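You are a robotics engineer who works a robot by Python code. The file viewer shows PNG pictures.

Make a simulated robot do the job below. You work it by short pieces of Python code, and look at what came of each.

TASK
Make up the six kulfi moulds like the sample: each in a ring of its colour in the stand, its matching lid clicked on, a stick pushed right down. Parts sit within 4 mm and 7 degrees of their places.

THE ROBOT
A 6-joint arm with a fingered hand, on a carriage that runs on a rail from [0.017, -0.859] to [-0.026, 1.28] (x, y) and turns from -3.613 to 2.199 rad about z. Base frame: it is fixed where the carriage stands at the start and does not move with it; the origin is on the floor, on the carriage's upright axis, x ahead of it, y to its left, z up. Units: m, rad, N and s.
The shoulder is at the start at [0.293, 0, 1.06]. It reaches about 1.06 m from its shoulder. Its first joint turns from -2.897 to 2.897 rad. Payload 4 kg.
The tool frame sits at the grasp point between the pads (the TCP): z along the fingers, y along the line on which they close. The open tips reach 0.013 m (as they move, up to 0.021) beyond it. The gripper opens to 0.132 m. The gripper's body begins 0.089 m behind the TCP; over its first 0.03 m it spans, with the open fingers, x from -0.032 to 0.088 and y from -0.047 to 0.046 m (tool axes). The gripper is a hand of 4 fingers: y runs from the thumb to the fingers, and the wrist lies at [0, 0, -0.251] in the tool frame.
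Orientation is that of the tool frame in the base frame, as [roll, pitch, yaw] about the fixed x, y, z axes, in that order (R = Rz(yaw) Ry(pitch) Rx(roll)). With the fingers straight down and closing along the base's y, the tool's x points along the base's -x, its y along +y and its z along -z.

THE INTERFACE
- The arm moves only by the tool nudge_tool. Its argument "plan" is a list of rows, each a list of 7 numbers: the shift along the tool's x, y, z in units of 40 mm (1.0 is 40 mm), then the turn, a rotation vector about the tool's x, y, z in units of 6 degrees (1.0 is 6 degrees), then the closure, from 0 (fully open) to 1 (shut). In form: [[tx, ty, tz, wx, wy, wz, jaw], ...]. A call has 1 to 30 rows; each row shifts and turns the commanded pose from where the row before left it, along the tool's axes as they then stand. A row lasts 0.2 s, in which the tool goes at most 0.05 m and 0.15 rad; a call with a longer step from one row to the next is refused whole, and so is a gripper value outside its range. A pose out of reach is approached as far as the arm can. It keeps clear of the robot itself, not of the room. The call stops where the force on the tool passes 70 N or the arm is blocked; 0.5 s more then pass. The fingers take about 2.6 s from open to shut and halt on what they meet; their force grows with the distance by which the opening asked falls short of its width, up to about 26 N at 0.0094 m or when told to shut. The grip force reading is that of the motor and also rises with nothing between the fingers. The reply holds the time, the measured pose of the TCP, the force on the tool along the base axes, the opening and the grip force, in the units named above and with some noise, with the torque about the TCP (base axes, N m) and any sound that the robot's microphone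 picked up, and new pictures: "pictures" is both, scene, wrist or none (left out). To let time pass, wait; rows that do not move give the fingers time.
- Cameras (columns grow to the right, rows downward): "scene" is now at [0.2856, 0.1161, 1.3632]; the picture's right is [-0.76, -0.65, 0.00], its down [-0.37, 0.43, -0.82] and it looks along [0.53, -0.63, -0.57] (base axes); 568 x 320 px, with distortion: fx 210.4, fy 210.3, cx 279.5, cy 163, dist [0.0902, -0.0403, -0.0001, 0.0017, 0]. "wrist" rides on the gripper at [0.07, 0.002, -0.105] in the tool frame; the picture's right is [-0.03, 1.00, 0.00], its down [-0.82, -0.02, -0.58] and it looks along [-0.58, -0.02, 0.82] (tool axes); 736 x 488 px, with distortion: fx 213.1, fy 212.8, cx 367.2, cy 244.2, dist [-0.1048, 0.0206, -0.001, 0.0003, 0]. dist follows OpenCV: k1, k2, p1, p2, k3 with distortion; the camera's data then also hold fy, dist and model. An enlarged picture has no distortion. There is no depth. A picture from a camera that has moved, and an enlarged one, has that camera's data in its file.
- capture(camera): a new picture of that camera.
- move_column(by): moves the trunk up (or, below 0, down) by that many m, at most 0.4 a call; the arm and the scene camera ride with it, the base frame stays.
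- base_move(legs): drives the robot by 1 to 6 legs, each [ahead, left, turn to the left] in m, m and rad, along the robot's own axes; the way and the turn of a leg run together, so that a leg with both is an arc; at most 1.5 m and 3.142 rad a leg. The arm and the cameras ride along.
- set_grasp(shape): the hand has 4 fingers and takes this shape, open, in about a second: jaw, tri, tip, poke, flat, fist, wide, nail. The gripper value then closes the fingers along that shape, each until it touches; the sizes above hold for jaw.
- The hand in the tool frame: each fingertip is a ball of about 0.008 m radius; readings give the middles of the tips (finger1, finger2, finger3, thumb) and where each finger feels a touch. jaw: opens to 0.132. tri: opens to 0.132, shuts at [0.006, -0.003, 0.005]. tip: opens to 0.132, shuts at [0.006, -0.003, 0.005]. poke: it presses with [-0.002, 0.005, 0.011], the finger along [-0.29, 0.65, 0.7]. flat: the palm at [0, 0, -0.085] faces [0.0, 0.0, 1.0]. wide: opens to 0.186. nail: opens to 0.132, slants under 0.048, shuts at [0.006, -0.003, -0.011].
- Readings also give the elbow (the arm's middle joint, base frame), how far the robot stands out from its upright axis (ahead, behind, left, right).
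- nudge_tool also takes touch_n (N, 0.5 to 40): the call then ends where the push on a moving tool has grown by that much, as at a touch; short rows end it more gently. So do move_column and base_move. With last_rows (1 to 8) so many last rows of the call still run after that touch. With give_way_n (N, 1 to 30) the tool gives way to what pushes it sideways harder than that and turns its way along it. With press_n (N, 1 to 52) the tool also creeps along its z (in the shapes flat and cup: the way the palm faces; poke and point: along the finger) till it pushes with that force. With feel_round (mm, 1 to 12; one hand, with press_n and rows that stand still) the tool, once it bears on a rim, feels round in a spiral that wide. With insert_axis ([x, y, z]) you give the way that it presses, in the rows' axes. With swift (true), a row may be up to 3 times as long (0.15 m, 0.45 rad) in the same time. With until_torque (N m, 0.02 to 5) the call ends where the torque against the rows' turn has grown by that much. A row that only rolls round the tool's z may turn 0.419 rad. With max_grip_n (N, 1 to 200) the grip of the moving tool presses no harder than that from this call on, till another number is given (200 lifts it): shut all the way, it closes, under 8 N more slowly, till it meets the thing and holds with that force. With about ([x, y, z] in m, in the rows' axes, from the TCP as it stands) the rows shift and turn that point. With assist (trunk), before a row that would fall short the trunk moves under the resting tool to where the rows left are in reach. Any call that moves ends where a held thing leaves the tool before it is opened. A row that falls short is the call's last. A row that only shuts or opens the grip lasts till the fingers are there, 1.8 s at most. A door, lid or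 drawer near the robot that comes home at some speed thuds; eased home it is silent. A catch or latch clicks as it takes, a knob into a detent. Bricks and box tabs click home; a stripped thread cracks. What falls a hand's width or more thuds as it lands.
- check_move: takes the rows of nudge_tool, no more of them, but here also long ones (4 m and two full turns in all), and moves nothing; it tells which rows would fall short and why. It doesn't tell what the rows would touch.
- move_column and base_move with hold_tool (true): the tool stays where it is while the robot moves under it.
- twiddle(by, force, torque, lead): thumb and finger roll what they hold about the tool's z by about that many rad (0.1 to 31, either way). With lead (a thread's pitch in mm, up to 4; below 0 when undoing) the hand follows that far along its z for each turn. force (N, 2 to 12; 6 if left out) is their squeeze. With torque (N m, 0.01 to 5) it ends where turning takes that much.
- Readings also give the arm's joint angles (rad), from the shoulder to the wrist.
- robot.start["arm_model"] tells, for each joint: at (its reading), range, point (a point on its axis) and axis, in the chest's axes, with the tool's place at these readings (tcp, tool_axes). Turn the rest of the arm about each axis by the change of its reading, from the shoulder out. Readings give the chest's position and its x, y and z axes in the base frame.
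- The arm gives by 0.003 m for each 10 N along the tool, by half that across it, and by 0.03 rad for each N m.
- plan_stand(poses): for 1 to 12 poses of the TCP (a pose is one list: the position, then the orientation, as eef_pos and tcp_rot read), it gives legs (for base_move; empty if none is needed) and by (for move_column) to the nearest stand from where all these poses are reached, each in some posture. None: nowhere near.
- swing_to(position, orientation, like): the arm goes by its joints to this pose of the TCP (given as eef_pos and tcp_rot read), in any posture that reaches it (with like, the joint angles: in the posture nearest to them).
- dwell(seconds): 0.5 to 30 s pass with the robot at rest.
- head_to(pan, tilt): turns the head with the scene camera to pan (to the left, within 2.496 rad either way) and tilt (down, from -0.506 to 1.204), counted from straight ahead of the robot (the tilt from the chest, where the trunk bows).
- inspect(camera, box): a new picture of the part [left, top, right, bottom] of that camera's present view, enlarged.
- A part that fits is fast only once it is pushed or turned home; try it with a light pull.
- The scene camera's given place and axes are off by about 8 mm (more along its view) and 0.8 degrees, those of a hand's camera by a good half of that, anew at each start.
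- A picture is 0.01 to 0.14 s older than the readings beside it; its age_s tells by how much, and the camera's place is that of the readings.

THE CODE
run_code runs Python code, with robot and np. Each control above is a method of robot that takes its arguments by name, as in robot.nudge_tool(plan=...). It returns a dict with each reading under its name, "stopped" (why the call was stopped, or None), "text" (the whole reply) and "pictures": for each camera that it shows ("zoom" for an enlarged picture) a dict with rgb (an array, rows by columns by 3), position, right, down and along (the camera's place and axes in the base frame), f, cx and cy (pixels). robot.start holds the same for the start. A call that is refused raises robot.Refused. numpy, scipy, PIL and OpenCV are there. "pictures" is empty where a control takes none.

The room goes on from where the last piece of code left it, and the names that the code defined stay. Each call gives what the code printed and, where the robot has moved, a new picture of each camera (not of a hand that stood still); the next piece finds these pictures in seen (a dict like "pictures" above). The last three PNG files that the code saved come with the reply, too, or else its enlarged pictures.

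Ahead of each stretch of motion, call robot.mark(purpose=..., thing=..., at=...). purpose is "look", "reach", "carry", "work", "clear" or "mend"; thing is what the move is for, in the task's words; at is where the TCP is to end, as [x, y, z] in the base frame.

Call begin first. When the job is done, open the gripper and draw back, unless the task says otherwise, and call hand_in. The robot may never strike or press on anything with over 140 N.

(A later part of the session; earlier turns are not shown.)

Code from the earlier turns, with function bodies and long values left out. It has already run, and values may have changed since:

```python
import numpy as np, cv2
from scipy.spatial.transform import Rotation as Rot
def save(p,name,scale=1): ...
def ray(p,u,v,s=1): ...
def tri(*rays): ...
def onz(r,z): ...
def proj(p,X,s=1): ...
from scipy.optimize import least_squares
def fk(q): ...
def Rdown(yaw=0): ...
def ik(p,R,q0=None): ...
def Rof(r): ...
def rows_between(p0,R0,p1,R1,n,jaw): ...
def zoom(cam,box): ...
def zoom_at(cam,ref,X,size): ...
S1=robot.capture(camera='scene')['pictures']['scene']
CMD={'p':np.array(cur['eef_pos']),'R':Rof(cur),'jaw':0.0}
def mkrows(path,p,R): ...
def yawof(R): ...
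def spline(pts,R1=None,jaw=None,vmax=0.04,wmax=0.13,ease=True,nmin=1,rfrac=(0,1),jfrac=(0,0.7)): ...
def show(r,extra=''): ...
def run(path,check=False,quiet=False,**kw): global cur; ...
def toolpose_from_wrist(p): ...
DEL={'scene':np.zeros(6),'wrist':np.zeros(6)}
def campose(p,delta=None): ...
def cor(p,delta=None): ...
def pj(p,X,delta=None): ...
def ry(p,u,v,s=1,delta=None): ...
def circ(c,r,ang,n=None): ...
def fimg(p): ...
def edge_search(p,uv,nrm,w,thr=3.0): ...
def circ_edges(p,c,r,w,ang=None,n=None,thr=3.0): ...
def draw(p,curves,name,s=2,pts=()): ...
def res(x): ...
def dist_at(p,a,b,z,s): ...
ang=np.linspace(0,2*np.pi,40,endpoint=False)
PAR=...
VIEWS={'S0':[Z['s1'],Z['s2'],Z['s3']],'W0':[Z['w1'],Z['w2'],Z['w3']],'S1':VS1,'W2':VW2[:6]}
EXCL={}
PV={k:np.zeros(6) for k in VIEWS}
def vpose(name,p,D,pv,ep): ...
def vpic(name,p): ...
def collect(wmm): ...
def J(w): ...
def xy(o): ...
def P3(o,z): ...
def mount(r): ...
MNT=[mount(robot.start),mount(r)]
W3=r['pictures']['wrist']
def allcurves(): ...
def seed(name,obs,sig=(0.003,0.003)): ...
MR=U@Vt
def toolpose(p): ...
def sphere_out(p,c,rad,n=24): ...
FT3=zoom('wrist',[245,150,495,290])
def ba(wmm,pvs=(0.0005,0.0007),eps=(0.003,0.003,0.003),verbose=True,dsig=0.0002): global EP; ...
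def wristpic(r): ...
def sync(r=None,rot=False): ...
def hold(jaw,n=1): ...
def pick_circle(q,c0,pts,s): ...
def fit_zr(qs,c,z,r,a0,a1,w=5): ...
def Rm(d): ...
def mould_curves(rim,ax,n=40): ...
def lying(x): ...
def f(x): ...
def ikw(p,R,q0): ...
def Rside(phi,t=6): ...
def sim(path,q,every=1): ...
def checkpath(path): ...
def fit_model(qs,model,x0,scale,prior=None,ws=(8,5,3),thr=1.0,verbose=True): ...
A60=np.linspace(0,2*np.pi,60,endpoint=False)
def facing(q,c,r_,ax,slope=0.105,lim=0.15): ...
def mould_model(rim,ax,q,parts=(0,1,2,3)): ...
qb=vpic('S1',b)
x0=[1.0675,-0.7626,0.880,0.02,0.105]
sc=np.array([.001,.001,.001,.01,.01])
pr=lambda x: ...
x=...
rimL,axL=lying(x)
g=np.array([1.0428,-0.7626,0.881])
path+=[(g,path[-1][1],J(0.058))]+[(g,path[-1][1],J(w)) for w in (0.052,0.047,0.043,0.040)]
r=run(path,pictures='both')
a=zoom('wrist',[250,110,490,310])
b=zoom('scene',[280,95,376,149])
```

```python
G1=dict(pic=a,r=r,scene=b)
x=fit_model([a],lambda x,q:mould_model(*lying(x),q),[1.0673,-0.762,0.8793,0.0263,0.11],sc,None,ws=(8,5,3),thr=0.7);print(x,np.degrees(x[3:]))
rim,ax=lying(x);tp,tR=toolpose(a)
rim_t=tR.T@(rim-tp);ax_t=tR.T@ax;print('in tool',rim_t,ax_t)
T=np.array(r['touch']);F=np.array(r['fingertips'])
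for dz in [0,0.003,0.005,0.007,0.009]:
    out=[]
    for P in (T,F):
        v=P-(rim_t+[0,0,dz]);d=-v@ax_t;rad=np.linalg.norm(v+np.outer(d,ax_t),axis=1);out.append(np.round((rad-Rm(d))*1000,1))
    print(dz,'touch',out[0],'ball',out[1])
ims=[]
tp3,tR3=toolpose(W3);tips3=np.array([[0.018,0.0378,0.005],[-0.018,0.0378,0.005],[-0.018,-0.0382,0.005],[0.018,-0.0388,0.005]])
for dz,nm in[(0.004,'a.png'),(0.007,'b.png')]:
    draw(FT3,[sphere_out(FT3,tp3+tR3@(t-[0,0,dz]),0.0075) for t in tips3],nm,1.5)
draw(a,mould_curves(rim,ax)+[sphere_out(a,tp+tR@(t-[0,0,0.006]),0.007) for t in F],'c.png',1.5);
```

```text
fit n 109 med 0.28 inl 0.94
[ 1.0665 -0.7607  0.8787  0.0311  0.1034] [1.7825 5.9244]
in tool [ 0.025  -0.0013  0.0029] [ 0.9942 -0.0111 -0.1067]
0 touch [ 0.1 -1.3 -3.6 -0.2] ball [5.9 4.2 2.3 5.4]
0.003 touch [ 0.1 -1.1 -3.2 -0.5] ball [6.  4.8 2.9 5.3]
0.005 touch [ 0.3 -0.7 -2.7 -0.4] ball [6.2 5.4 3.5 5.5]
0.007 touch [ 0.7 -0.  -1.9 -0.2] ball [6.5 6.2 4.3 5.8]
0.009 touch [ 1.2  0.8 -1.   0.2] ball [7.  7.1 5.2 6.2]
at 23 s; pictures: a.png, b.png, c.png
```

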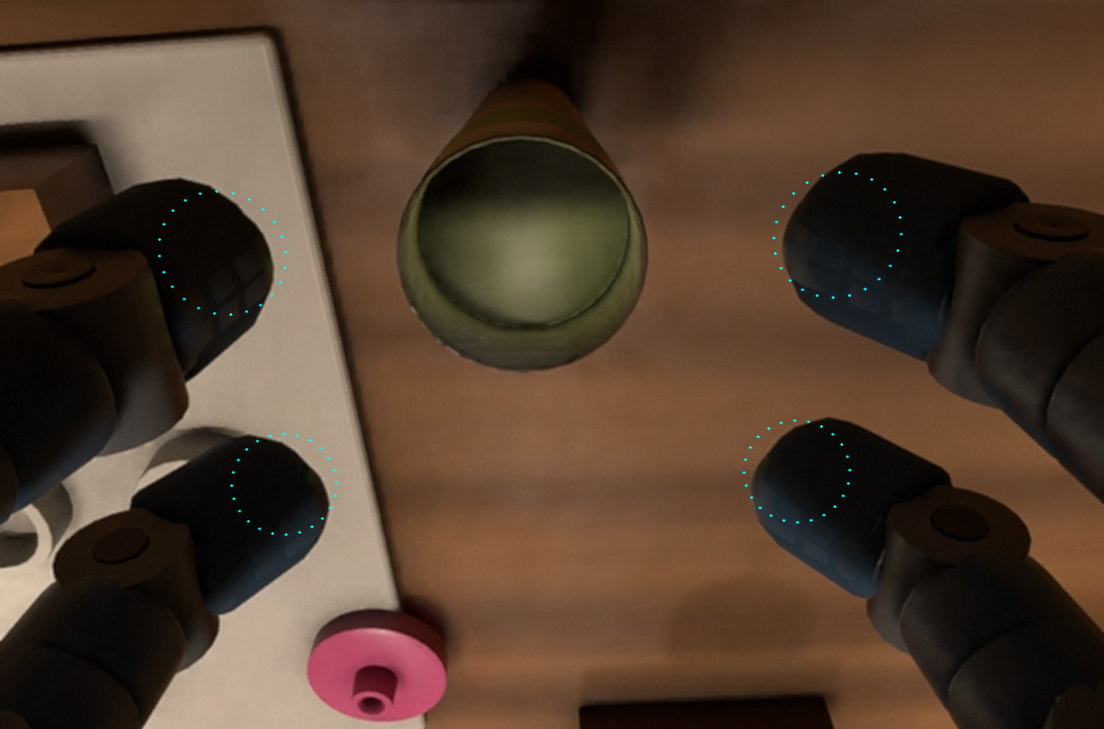

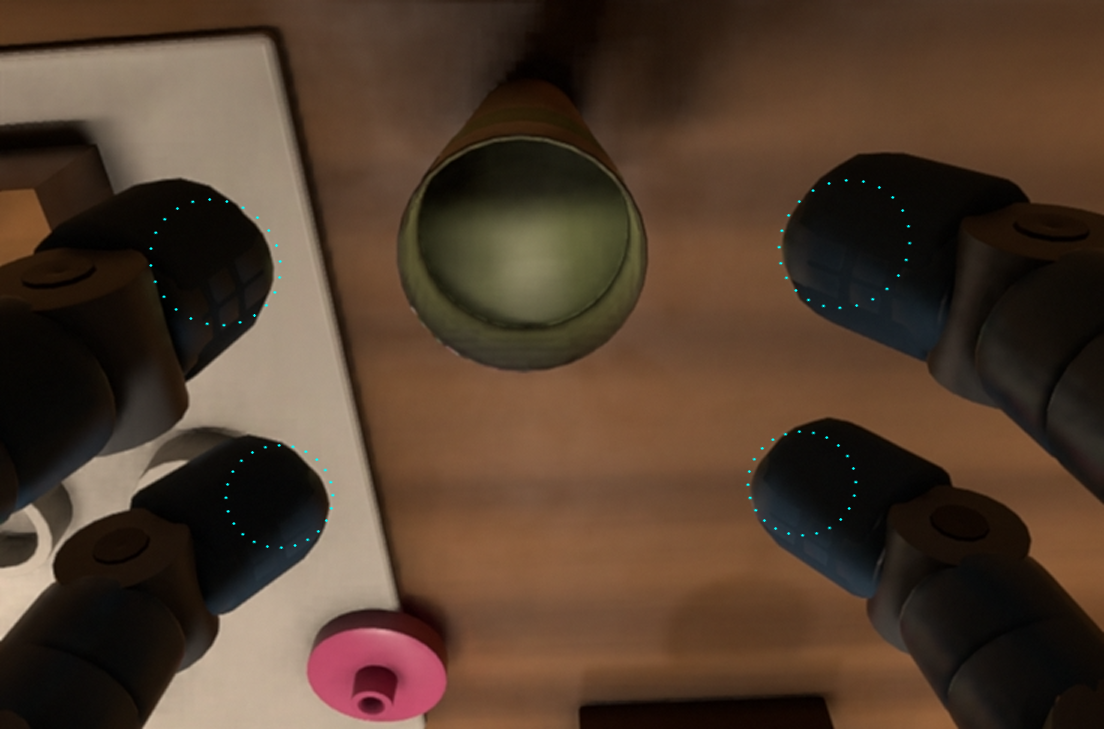

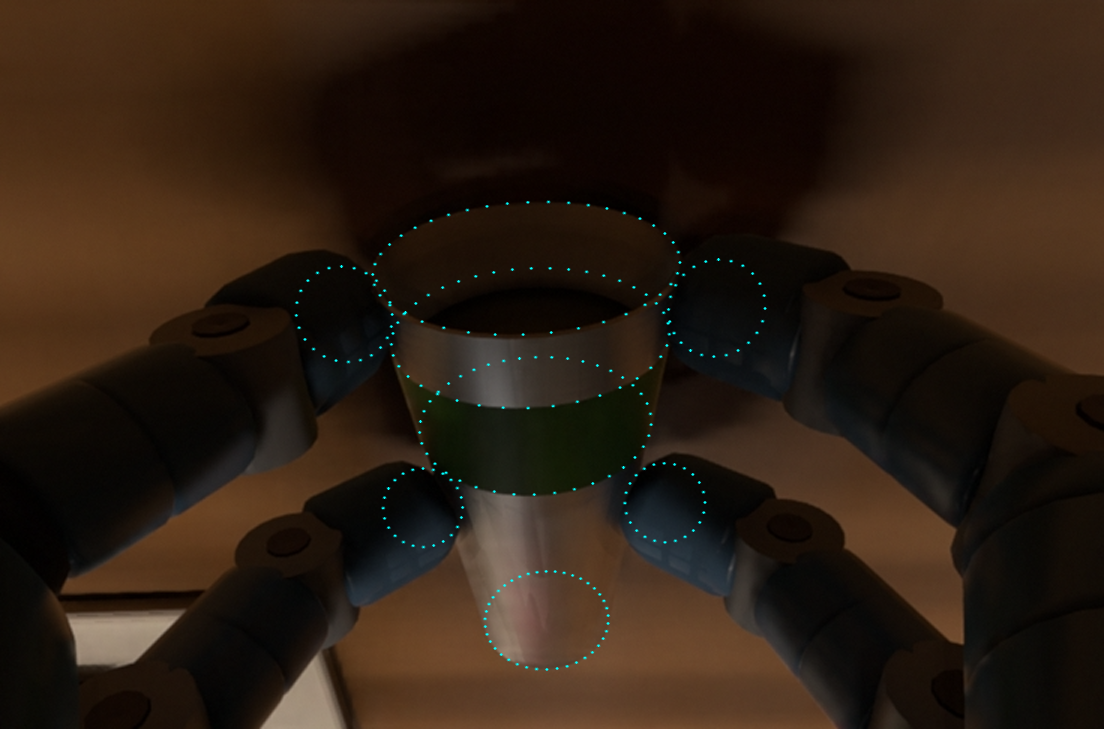

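```python
DZ=-0.0065
g=CMD['p']+[0,0.0008,-0.0085]
robot.mark(purpose='mend',thing='tipped green kulfi mould',at=list(g))
R_=CMD['R']
path=hold(J(0.054),1)+[(CMD['p']+(g-CMD['p'])*t,R_,J(0.054)) for t in (0.5,1,1)]+[(g,R_,J(w)) for w in (0.046,0.040,0.034,0.034)]
r=run(path,max_grip_n=12,pictures='both');print(r['fingertips']);MNT.append(mount(r))
wp=sync(r)
a=zoom('wrist',[250,110,490,310])
x=fit_model([a],lambda x,q:mould_model(*lying(x),q),x,sc,None,ws=(8,5,3),thr=0.7);print(x,np.degrees(x[3:]))
rim,ax=lying(x);tp,tR=toolpose(a)
rim_t=tR.T@(rim-tp);ax_t=tR.T@ax;print('in tool',rim_t,ax_t)
T=np.array(r['touch']);F=np.array(r['fingertips'])
for dz in [0,0.003,0.005,0.007,0.009]:
    out=[]
    for P in (T,F):
        v=P-(rim_t+[0,0,dz]);d=-v@ax_t;rad=np.linalg.norm(v+np.outer(d,ax_t),axis=1);out.append(np.round((rad-Rm(d))*1000,1))
    print(dz,'touch',out[0],'ball',out[1])
draw(a,mould_curves(rim,ax),'a.png',1.5)
b=zoom('scene',[280,95,376,149]);save(b,'b.png',2)
```

```text
t=26.2 pos=[ 1.043  -0.7611  0.8736] err_mm=[1.4 0.6 0.4] rot_err=[ 0.09  0.06 -0.35] F=[0.4, 0.6, -0.8] M=[0.01, 0.02, 0.02] w=0.0387 gf=12.2 stop=None 
   > mean force: [0.1, 0.06, 0.11]
   > touch: [[0.0189, 0.0217, 0.0058], [-0.0177, 0.0174, 0.0035], [-0.0188, -0.0166, 0.0049], [0.019, -0.0223, 0.0036]]
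   > joints allow a turn about the tool's z of: [1.571, -4.363]
[[0.0184, 0.0253, 0.005], [-0.0171, 0.0229, 0.0031], [-0.0183, -0.0235, 0.0036], [0.0183, -0.0271, 0.0051]]
  cam-implied tcp [ 1.0403 -0.7622  0.8723] vs cmd mm [-1.3 -0.5 -0.9] rot [ 0.09  0.12 -0.36]
  fit n 106 med 0.26 inl 0.93
[ 1.0663 -0.7607  0.8792  0.0432  0.1017] [2.4758 5.8287]
in tool [ 0.026  -0.0011 -0.007 ] [ 0.9943 -0.0233 -0.1036]
0 touch [ 3.5  0.2 -0.1  1.4] ball [6.4 5.3 6.  6.4]
0.003 touch [ 2.2 -0.6 -1.1  0.3] ball [5.4 4.7 5.4 5.4]
0.005 touch [ 1.5 -0.8 -1.5 -0.3] ball [4.8 4.6 5.2 4.8]
0.007 touch [ 1.  -0.9 -1.7 -0.7] ball [4.4 4.6 5.1 4.4]
0.009 touch [ 0.6 -0.7 -1.6 -0.9] ball [4.1 4.8 5.3 4.1]
at 26 s; pictures: scene, wrist, a.png, b.png
```

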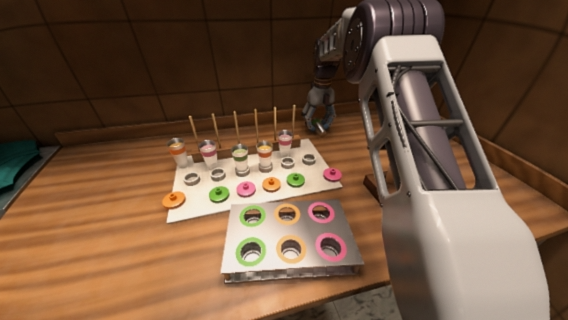

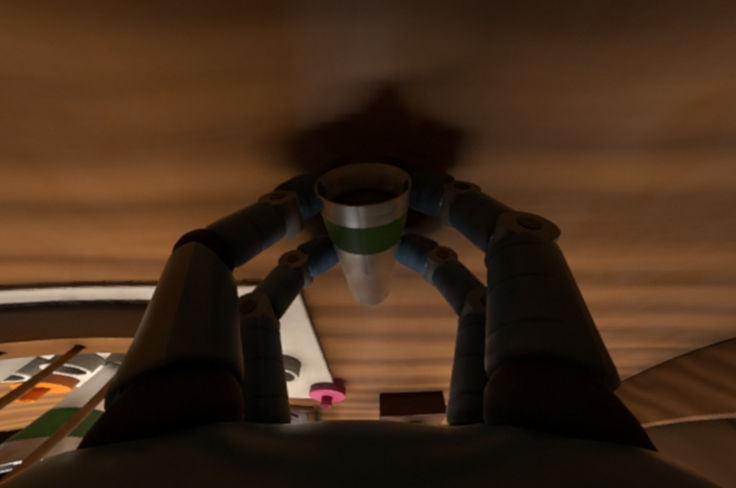

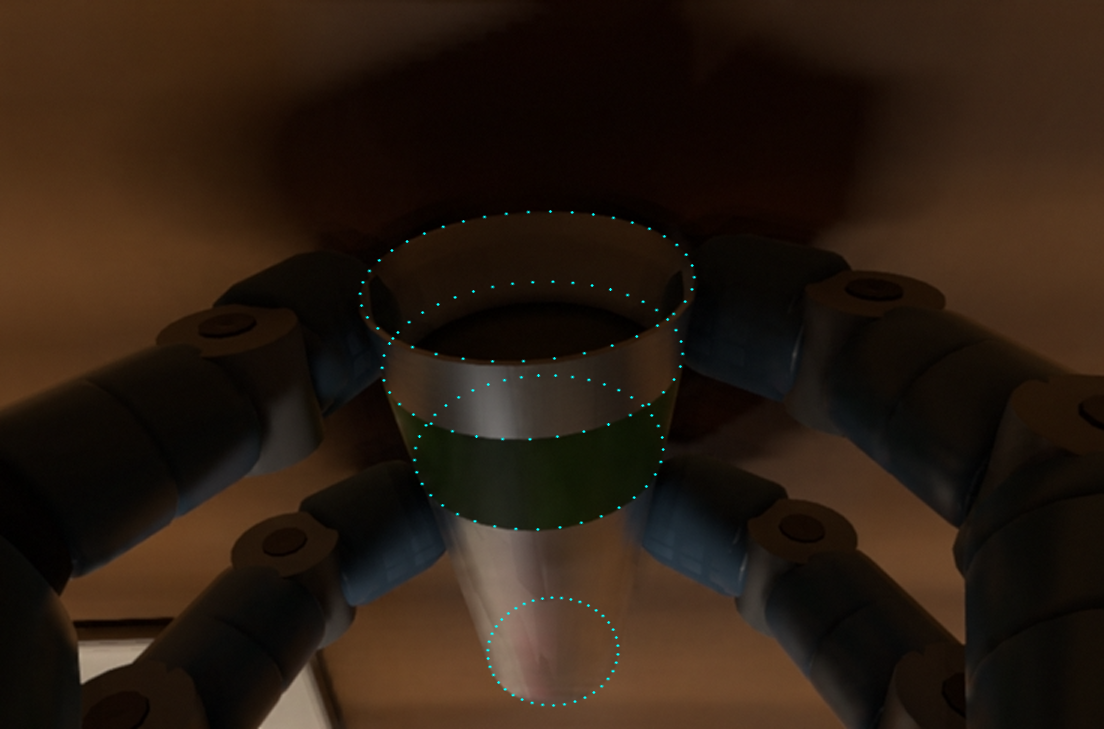

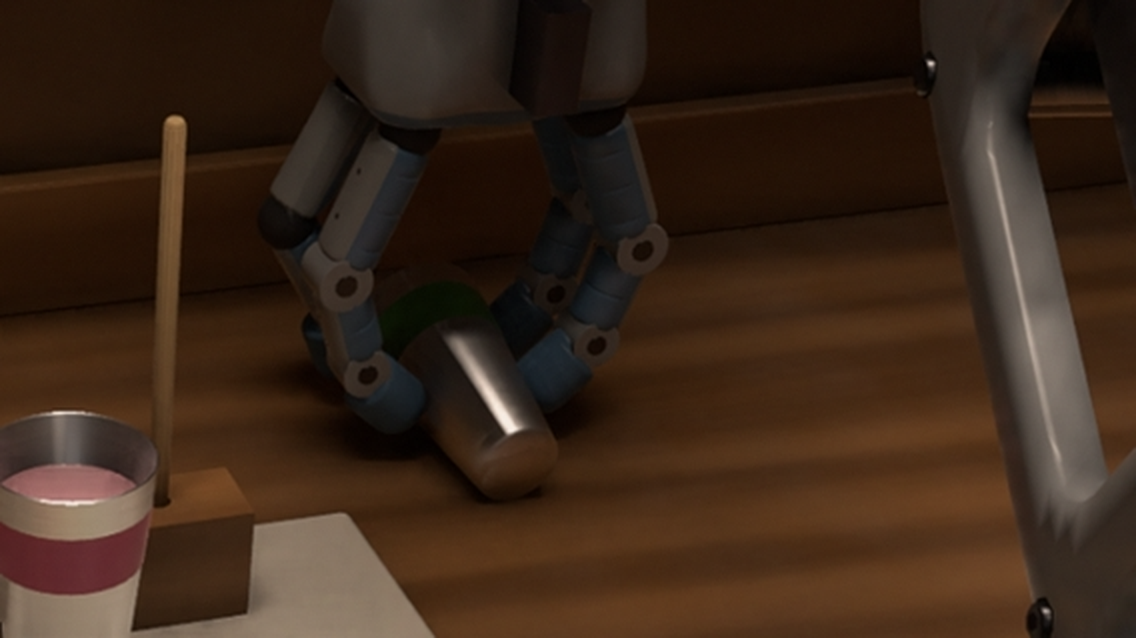

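```python
def shift_world(dz):
    zt=MR.T@np.array([0,0,1.])      # tool z in camera axes
    DEL['wrist'][:3]+=-dz*zt
    _,Rs=campose(S1,np.zeros(6)); DEL['scene'][:3]+=Rs.T@np.array([0,0,dz])
    for k in PAR:
        if k[0]=='z' or k.endswith('.z'): PAR[k]+=dz
shift_world(DZ);print(DEL)
rim_t=rim_t+[0,0,-DZ]
def align(R,v_t,target=(0,0,1.)):
    v=R@v_t;c=np.cross(v,target);s=np.linalg.norm(c)
    return Rot.from_rotvec(c/max(s,1e-12)*np.arctan2(s,v@np.array(target))).as_matrix()@R
Rup=align(Rside(102),ax_t)
tgt=P3('Gf',PAR['zs']+0.025+0.085)-Rup@rim_t;print(tgt)
robot.mark(purpose='carry',thing='green kulfi mould',at=list(tgt))
path=spline([CMD['p']+[-0.003,0,0.05],(0.95,-0.73,1.04),(0.78,-0.58,1.08),tgt+[0.005,-0.005,0.05],tgt],Rup,vmax=0.03,wmax=0.11,rfrac=(0.07,0.85))
print(len(path))
r=run(path,check=True,pictures='both');print(r['fingertips'],r['joint angles']);MNT.append(mount(r))
wp=sync(r)
a=zoom('wrist',[250,110,490,400]);save(a,'a.png',1.5)
b=zoom('scene',[190,130,400,260]);save(b,'b.png',2)
```

```text
{'scene': array([-0.0005,  0.0056,  0.0053, -0.0114,  0.0067,  0.0059]), 'wrist': array([ 0.0002,  0.0052,  0.0105, -0.007 ,  0.    ,  0.004 ]), 'none': array([0., 0., 0., 0., 0., 0.])}
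[ 0.648  -0.4606  0.9809]
27
t=32.2 pos=[ 0.6529 -0.4582  0.9842] err_mm=[4.9 2.4 3.3] rot_err=[ 0.09  0.06 -0.4 ] F=[-1.5, -0.2, -0.3] M=[0.01, 0.0, -0.02] w=0.0387 gf=12.1 stop=None 
   > touch: [[0.0195, 0.0203, 0.0049], [-0.018, 0.0186, 0.0039], [-0.0178, -0.0163, 0.0035], [0.0188, -0.0218, 0.004]]
   > joints allow a turn about the tool's z of: [4.189, -1.745]
[[0.0184, 0.0253, 0.005], [-0.0171, 0.0229, 0.0031], [-0.0183, -0.0235, 0.0036], [0.0183, -0.0271, 0.0051]] [0.194, 0.438, 0.0, 2.344, 1.145, 1.618, -1.218]
  cam-implied tcp [ 0.6514 -0.4582  0.9831] vs cmd mm [3.4 2.4 2.2] rot [ 0.09  0.03 -0.36]
at 32 s; pictures: scene, wrist, a.png, b.png
```

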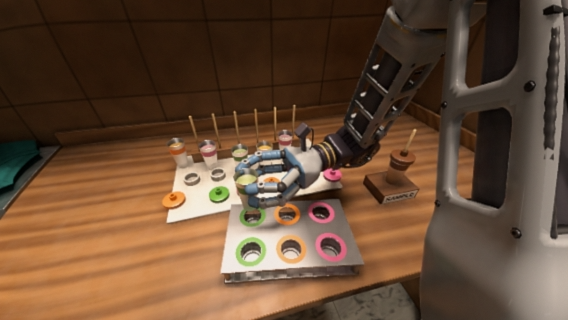

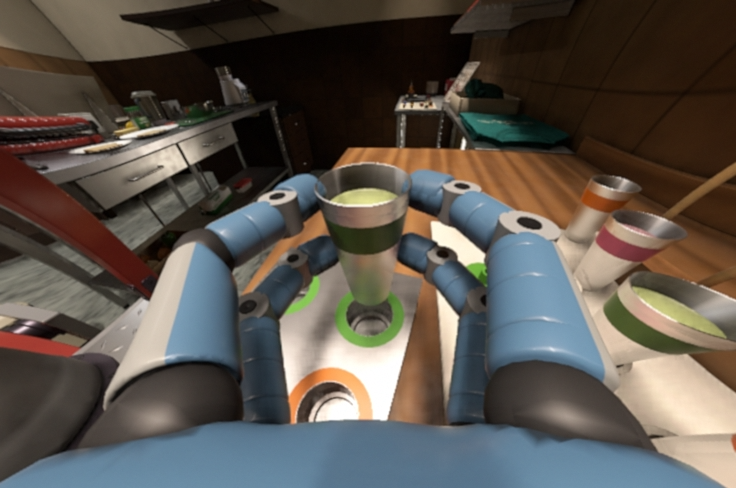

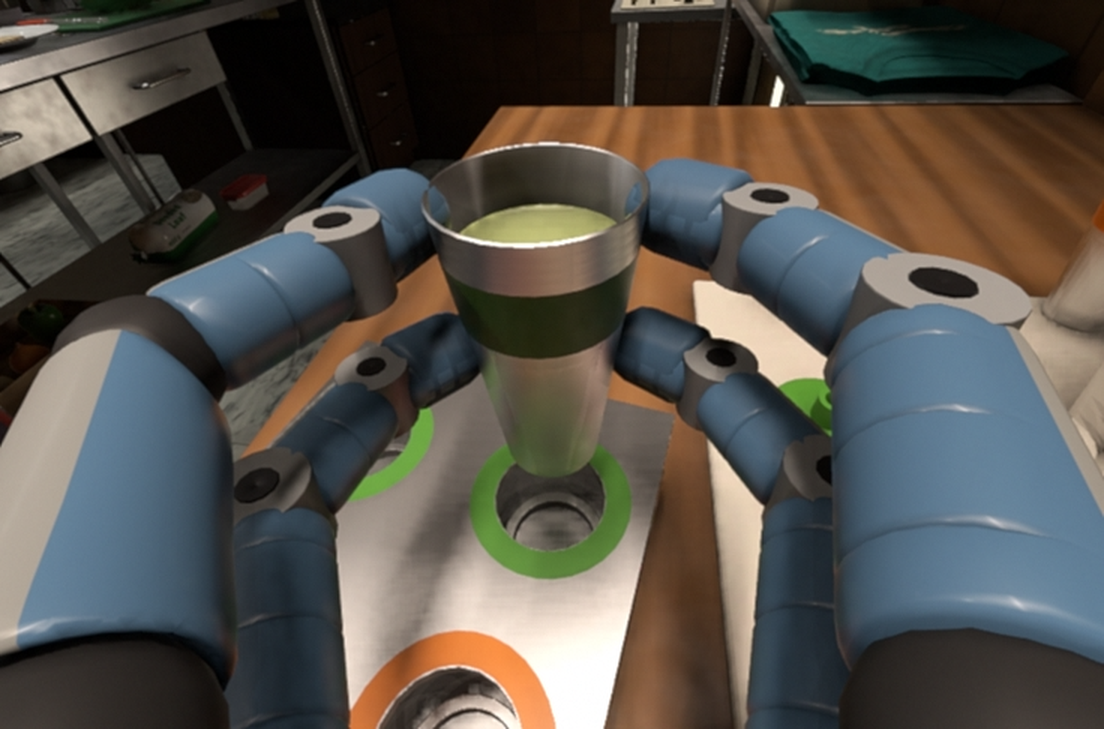

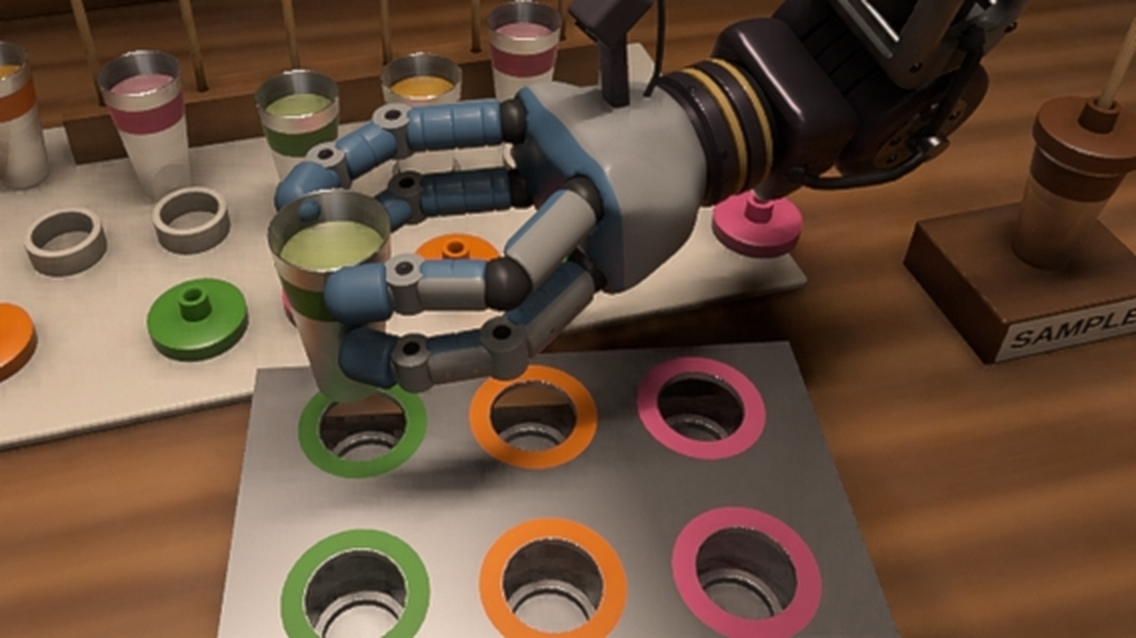

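```python
MR=np.mean([m[1] for m in MNT],0);U,_,Vt=np.linalg.svd(MR);MR=U@Vt
print('mount pos',np.array([m[0] for m in MNT]))
sync(r,rot=True)
VW4=[zoom('wrist',bx) for bx in [[310,275,433,357],[275,345,398,427],[560,160,700,290]]]
VIEWS['W4']=VW4;PV['W4']=np.zeros(6)
EXCL['W4']={'c1','c2','c5','c6','lidO1','lidG1','lidP1','lidO2','lidG2','lidP2','Pf','Pn','Gn','On','mG1','mO2','mP2','mG2'}
draw(vpic('W4',VW4[0]),allcurves(),'a.png',1.5);draw(vpic('W4',VW4[2]),allcurves(),'b.png',1.5);
```

```text
mount pos [[ 0.0702  0.0013 -0.1035]
 [ 0.0696  0.0014 -0.106 ]
 [ 0.0684  0.0028 -0.1049]
 [ 0.069   0.0016 -0.1046]
 [ 0.0678  0.0028 -0.1033]
 [ 0.0674  0.0031 -0.1036]
 [ 0.0689  0.0005 -0.1045]]
  cam-implied tcp [ 0.6514 -0.4582  0.9831] vs cmd mm [0. 0. 0.] rot [ 0.09  0.02 -0.37]
at 32 s; pictures: a.png, b.png
```

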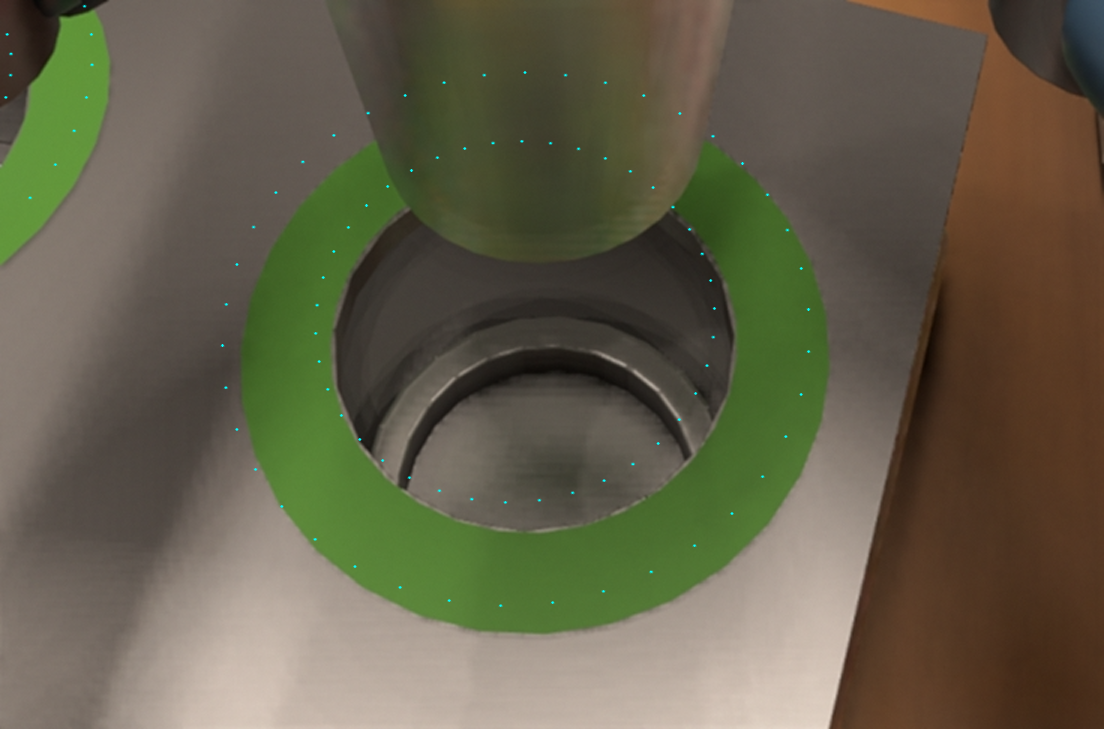

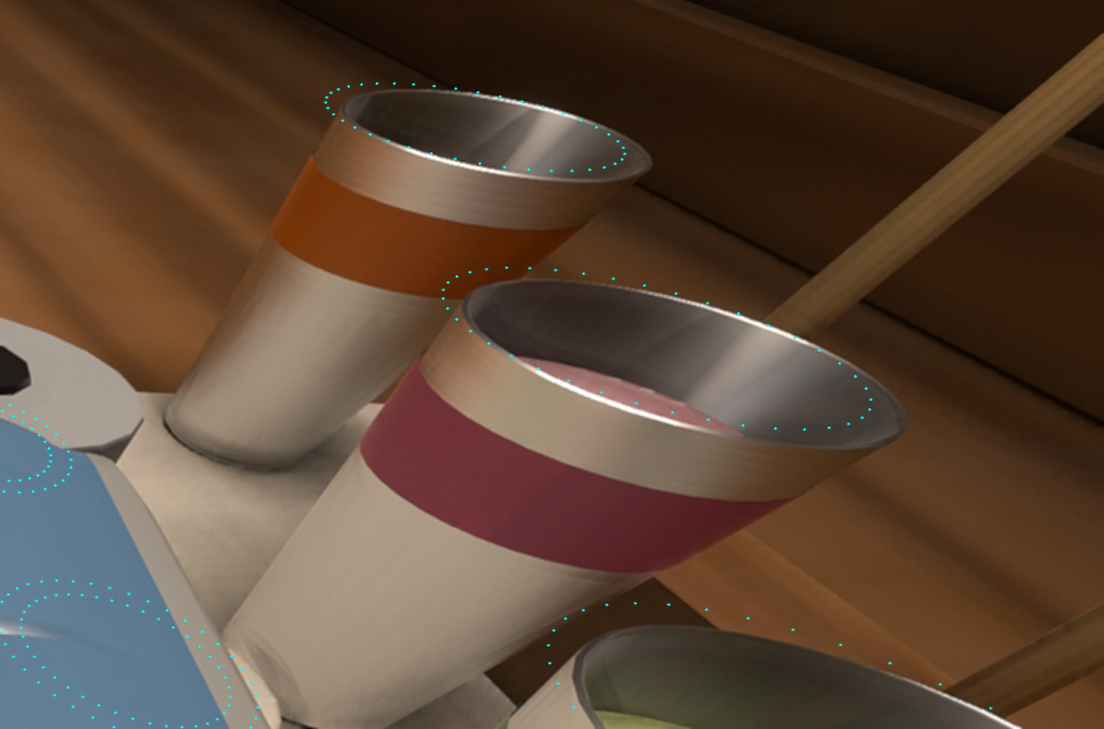

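```python
seed('W4',[(VW4[0],P3('Gf',PAR['zs']),535,350,1.5),(VW4[2],P3('mO1',PAR['mO1.z']),496,135,1.5),(VW4[2],P3('mP1',PAR['mP1.z']),683,364,1.5)])
ba(2,verbose=False,pvs=(0.002,0.002));ba(1.2,pvs=(0.001,0.001))
print('wrist offset in tool',MR@DEL['wrist'][:3])
q4=vpic('W4',a);qb=vpic('S1',zoom('scene',[205,160,301,230]))
def upright(x):
    ax=np.array([x[3],x[4],1.]);return x[:3],ax/np.linalg.norm(ax)
sc5=np.array([.001,.001,.001,.01,.01])
tp,tR=toolpose(a);r0=tp+tR@rim_t
x=fit_model([q4],lambda x,q:mould_model(*upright(x),q),np.r_[r0,0,0],sc5,None,ws=(10,6,3),thr=1);print(x, 'ring',xy('Gf'))
draw(q4,mould_curves(*upright(x))+allcurves(),'a.png',1.5);draw(qb,mould_curves(*upright(x))+allcurves(),'b.png',2);
```

```text
seed [-2.9952 -4.3001  4.0591 -7.6031  4.6574 -3.6978] [-0.0309  0.125   0.4507  0.676  -0.2904 -0.7208]
scene [-0.0019  0.0063  0.0068 -0.0113  0.0096  0.0082] 
wrist [ 0.0006  0.0041  0.0119 -0.0073 -0.0022  0.0071] sd [0.0007 0.0006 0.0012 0.0006 0.0008 0.0012] 
EP [-0.0004 -0.0002 -0.0012] dcon [-0.0577 -0.0349 -0.0199  0.0165  0.015   0.0213]
S0 1964 med|r| 0.15 [ 0.3967  0.7061 -0.4854  0.5736 -0.7165 -0.8769]
W0 2310 med|r| 0.15 [-0.1041  0.1551  0.0603  0.5702 -0.4623  0.0978]
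S1 2094 med|r| 0.18 [-0.1389 -0.0477  0.2593 -0.1772  0.1758  0.1792]
W2 1455 med|r| 0.18 [-0.2425  0.7983 -0.6592 -0.8475 -0.0437  0.3212]
W3 237 med|r| 0.22 [ 0.7418 -0.4905  0.7488  0.4364  0.7647 -0.2797]
W4 131 med|r| 0.6 [-0.3784 -0.3486  0.1793 -0.309  -0.3047  0.0061]
{'zs': 0.8952, 'Ro': 0.0283, 'Ri': 0.0193, 'zc': 0.8726, 'Rc': 0.0208, 'Rci': 0.0167, 'zl': 0.8667, 'Rl': 0.0255, 'zn': 0.8797, 'Rh': 0.0045, 'Rn': 0.0073, 'Rm': 0.0225, 'Gf.x': 0.6483, 'Gf.y': -0.4584, 'Of.x': 0.6361, 'Of.y': -0.5324, 'Pf.x': 0.6238, 'Pf.y': -0.6063, 'Gn.x': 0.5694, 'Gn.y': -0.4454, 'On.x': 0.5572, 'On.y': -0.5194, 'Pn.x': 0.5449, 'Pn.y': -0.5934, 'c1.x': 0.8378, 'c1.y': -0.3108, 'c2.x': 0.84, 'c2.y': -0.3808, 'c5.x': 0.8466, 'c5.y': -0.5907, 'c6.x': 0.8488, 'c6.y': -0.6607, 'lidO1.x': 0.7687, 'lidO1.y': -0.2749, 'lidG1.x': 0.7621, 'lidG1.y': -0.3833, 'lidP1.x': 0.7643, 'lidP1.y': -0.4533, 'lidO2.x': 0.7664, 'lidO2.y': -0.5232, 'lidG2.x': 0.7686, 'lidG2.y': -0.5932, 'lidP2.x': 0.7661, 'lidP2.y': -0.7024, 'mO1.x': 0.9137, 'mO1.y': -0.2794, 'mO1.z': 0.9427, 'mP1.x': 0.8841, 'mP1.y': -0.3653, 'mP1.z': 0.9423, 'mG1.x': 0.8418, 'mG1.y': -0.4508, 'mG1.z': 0.9428, 'mO2.x': 0.8438, 'mO2.y': -0.5207, 'mO2.z': 0.943, 'mP2.x': 0.8903, 'mP2.y': -0.5921, 'mP2.z': 0.9428, 'mG2.x': 0.9534, 'mG2.y': -0.7661, 'mG2.z': 0.9344}
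sd ring 0.0006190476793364088 0.0007643449749611177 0.0010691436677870618
wrist offset in tool [-0.0102  0.0003  0.0073]
  fit n 98 med 0.29 inl 0.74
[ 0.6498 -0.4536  1.0083  0.0033  0.0018] ring [ 0.6483 -0.4584]
at 32 s; pictures: a.png, b.png
```

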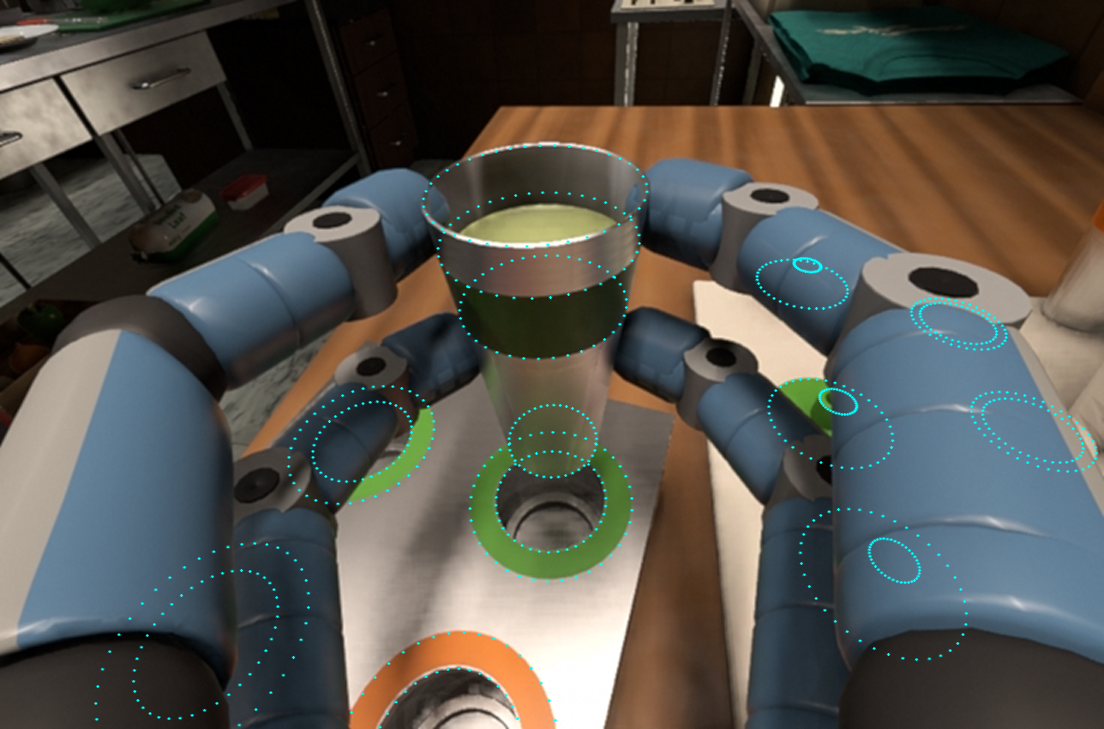

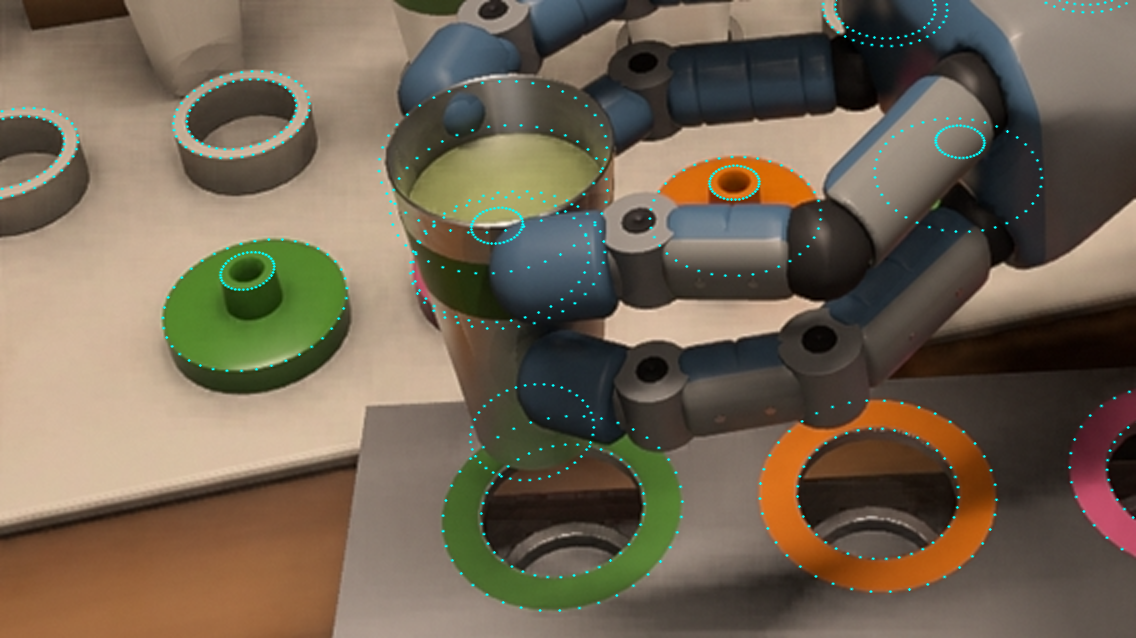

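```python
x=fit_model([q4,qb],lambda x,q:mould_model(*upright(x),q,parts=(0,1,2,3) if q is q4 else (0,3)),x,sc5,None,ws=(6,4,2),thr=1);print(x, 'ring',xy('Gf'))
rim,ax=upright(x);print('bottom',rim-ax*0.085)
draw(qb,mould_curves(*upright(x)),'b.png',2)
draw(vpic('W4',VW4[0]),mould_curves(*upright(x))+allcurves()+[circ(P3('Gf',0.863),0.0155,ang),circ(P3('Gf',0.857),0.0155,ang),circ(P3('Gf',0.863),0.0185,ang)],'a.png',1.5);
```

```text
fit n 128 med 0.35 inl 0.84
[ 0.65   -0.4548  1.0095 -0.0002 -0.0059] ring [ 0.6483 -0.4584]
bottom [ 0.6501 -0.4543  0.9245]
at 32 s; pictures: b.png, a.png
```

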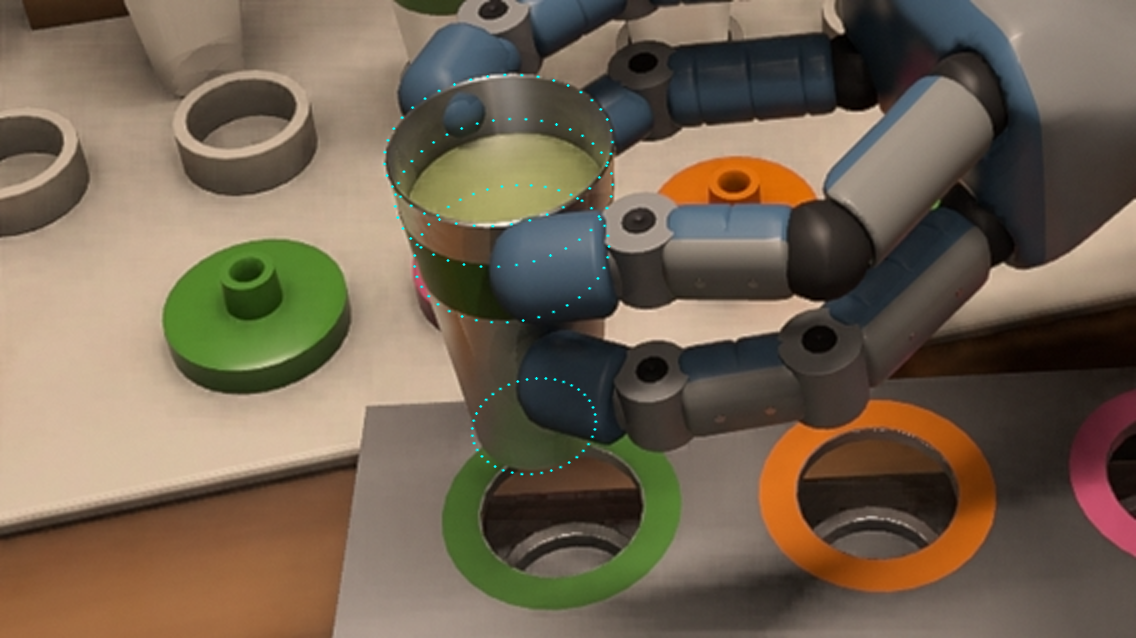

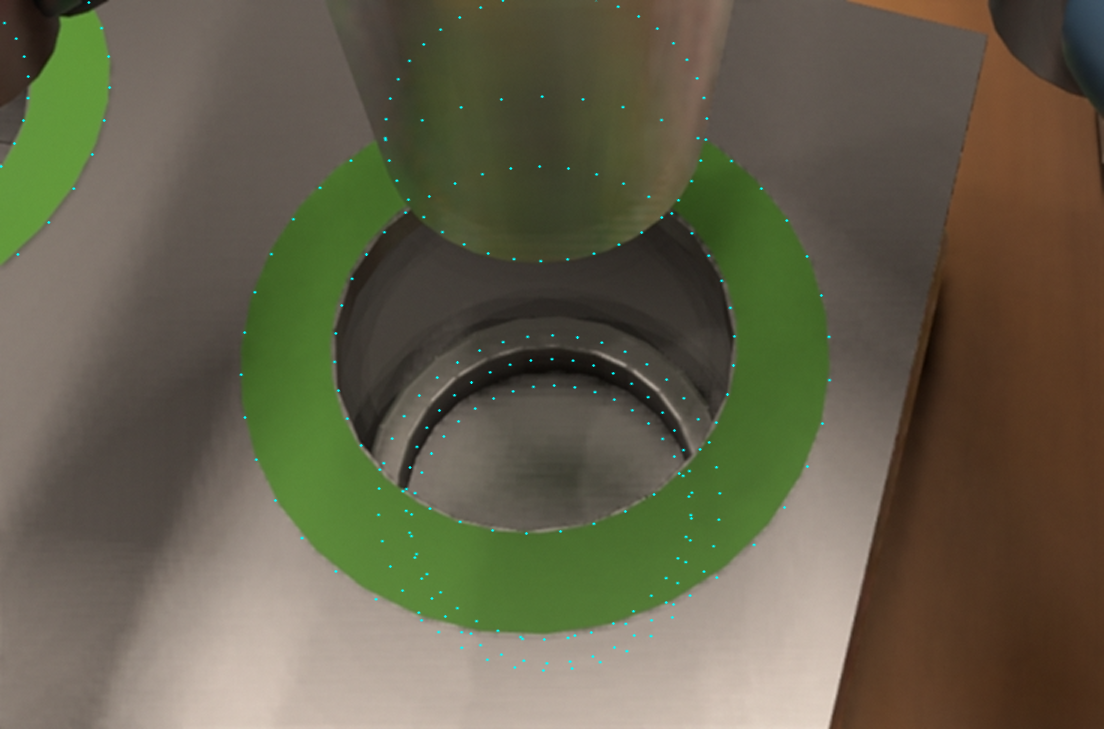

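```python
d=np.r_[xy('Gf')-(rim-ax*0.06)[:2],0]
p0=CMD['p'].copy();g=p0+d+[0,0,-0.0605]
robot.mark(purpose='carry',thing='green kulfi mould',at=list(g))
path=spline([p0+d+[0,0,-0.018],g],vmax=0.008,ease=False)
r=run(path,touch_n=3,pictures='both');MNT.append(mount(r))
sync(r)
a=zoom('wrist',[250,110,490,400]);qb=vpic('S1',zoom('scene',[205,175,330,245]))
x=fit_model([a,qb],lambda x,q:mould_model(*upright(x),q,parts=(0,1,2) if q is a else (0,)),np.r_[xy('Gf'),0.949,0,0],sc5,None,ws=(8,4,2),thr=1);print(x, 'ring',xy('Gf'))
draw(a,mould_curves(*upright(x))+allcurves()[:2],'a.png',1.5);draw(qb,mould_curves(*upright(x))[:1],'b.png',2);
```

```text
t=35.1 pos=[ 0.6511 -0.4634  0.9236] err_mm=[ 1.5 -1.3  1. ] rot_err=[0.06 0.04 0.03] F=[0.3, 0.1, -0.3] M=[0.01, 0.01, 0.01] w=0.0387 gf=11.9 stop=None 
   > touch: [[0.019, 0.021, 0.0051], [-0.0184, 0.0176, 0.0041], [-0.0182, -0.0172, 0.0039], [0.0197, -0.0226, 0.0043]]
   > joints allow a turn about the tool's z of: [4.363, -1.571]
  cam-implied tcp [ 0.651  -0.4628  0.922 ] vs cmd mm [ 1.4 -0.7 -0.6] rot [ 0.07 -0.06  0.07]
  fit n 92 med 0.44 inl 0.76
[ 0.6498 -0.4595  0.9477 -0.0126 -0.0085] ring [ 0.6483 -0.4584]
at 35 s; pictures: scene, wrist, a.png, b.png
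```

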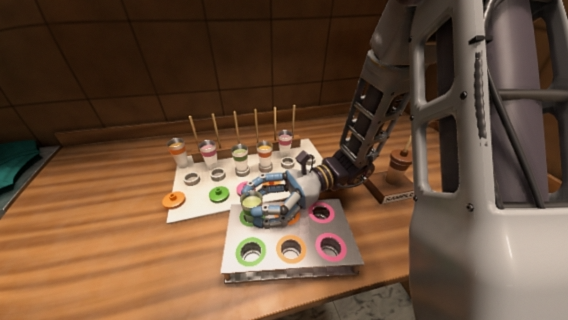

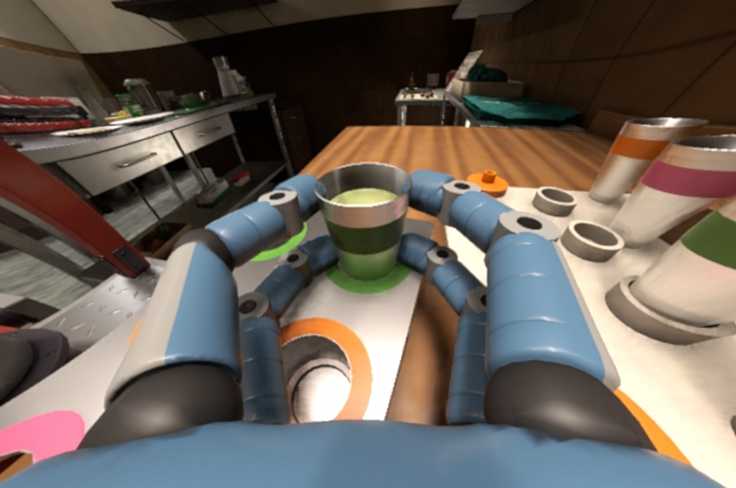

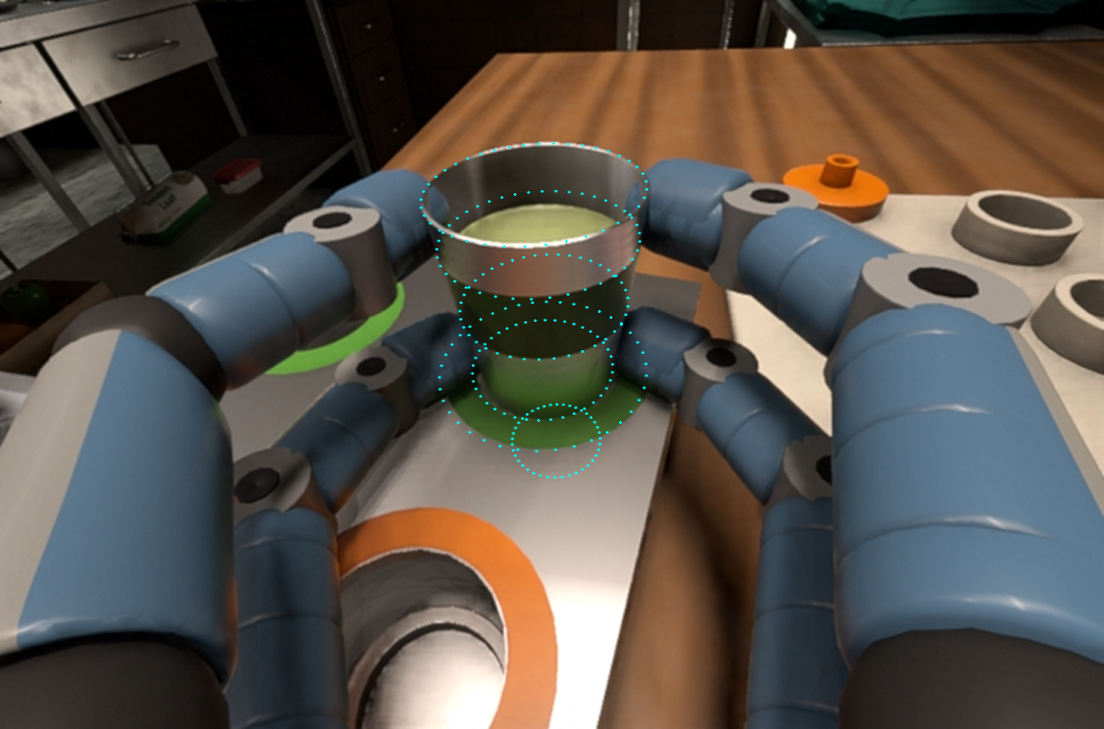

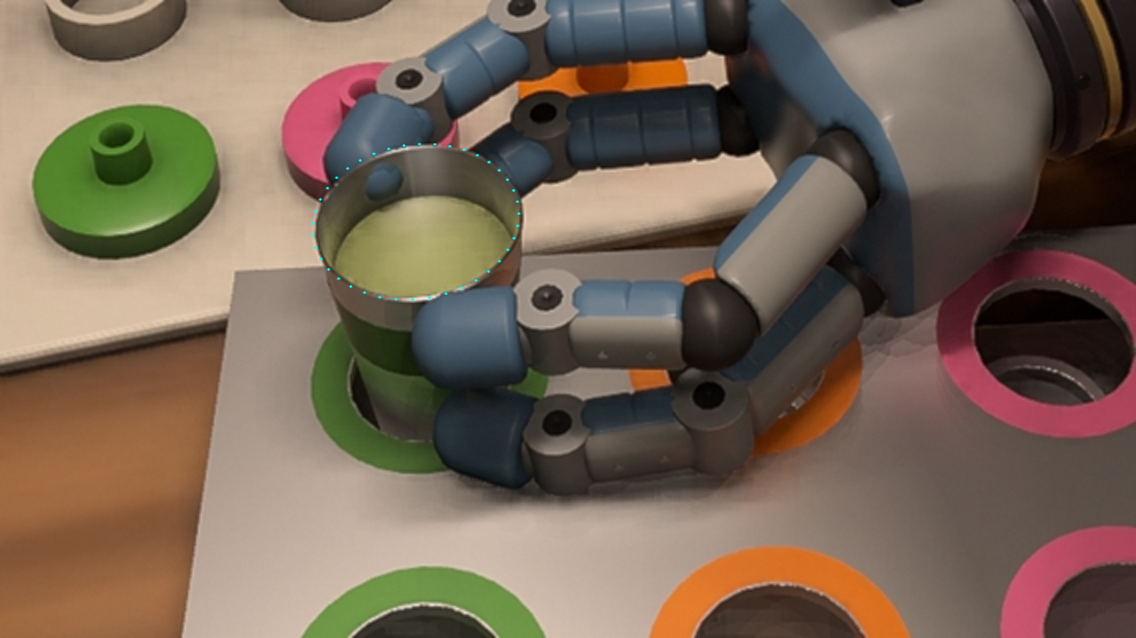

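```python
g=CMD['p']+[-0.0013,0.0009,-0.0012];R_=CMD['R']
robot.mark(purpose='clear',thing='green kulfi mould',at=[0.74,-0.45,1.06])
path=[(g,R_,CMD['jaw'])]+[(g,R_,J(w)) for w in (0.040,0.046,0.053,0.064)]
r=run(path,quiet=True)
show(r)
path=spline([g+[0.002,-0.008,0.04],g+[0.01,-0.012,0.085],(0.74,-0.45,1.06)],Rdown(180),vmax=0.03,wmax=0.14,rfrac=(0.3,1))
print(len(path))
path=spline([g+[0.002,-0.008,0.04],g+[0.004,-0.015,0.08]],vmax=0.03,ease=False)
keep=dict(CMD);CMD.update(p=path[-1][0])
path+=spline([(0.69,-0.465,1.05),(0.75,-0.452,1.06)],Rdown(180),vmax=0.03,wmax=0.145)
CMD.update(keep);print(len(path))
r=run(path,check=True,pictures='both');MNT.append(mount(r));print(r['joint angles'])
sync(r,rot=True)
qb=vpic('S1',zoom('scene',[205,175,330,245]))
x=fit_model([qb],lambda x,q:mould_model(*upright(x),q,parts=(0,1,2)),np.r_[xy('Gf'),0.943,0,0],sc5,lambda x:x[3:]*50,ws=(8,4,2),thr=1);print(x, 'ring',xy('Gf'))
draw(qb,mould_curves(*upright(x))[:3],'b.png',2);
```

```text
t=37.3 pos=[ 0.6506 -0.4634  0.922 ] err_mm=[ 0.9 -1.5  1.2] rot_err=[-0.06  0.02 -0.03] F=[0.3, 0.3, 0.3] M=[0.03, -0.01, 0.01] w=0.0643 gf=0.1 stop=None 
   > mean force: [-0.26, -0.23, 0.74]
   > touch: [-, [-0.023, 0.0395, 0.0066], -, -]
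   > joints allow a turn about the tool's z of: [4.363, -1.571]
24
20
t=41.7 pos=[ 0.7505 -0.4513  1.0603] err_mm=[0.5 0.7 0.3] rot_err=[-0.09  0.11  0.11] F=[0.7, 0.3, 0.5] M=[-0.01, -0.03, 0.03] w=0.0635 gf=0.0 stop=None 
   > joints allow a turn about the tool's z of: [1.047, -4.887]
[-0.4, 0.119, 0.0, 1.785, -0.002, 1.239, 1.951]
  cam-implied tcp [ 0.749  -0.4522  1.0595] vs cmd mm [-1.  -0.2 -0.5] rot [-0.21  0.02  0.17]
  fit n 85 med 0.11 inl 0.86
[ 0.6473 -0.4586  0.9441 -0.0009 -0.0041] ring [ 0.6483 -0.4584]
at 42 s; pictures: scene, wrist, b.png
```

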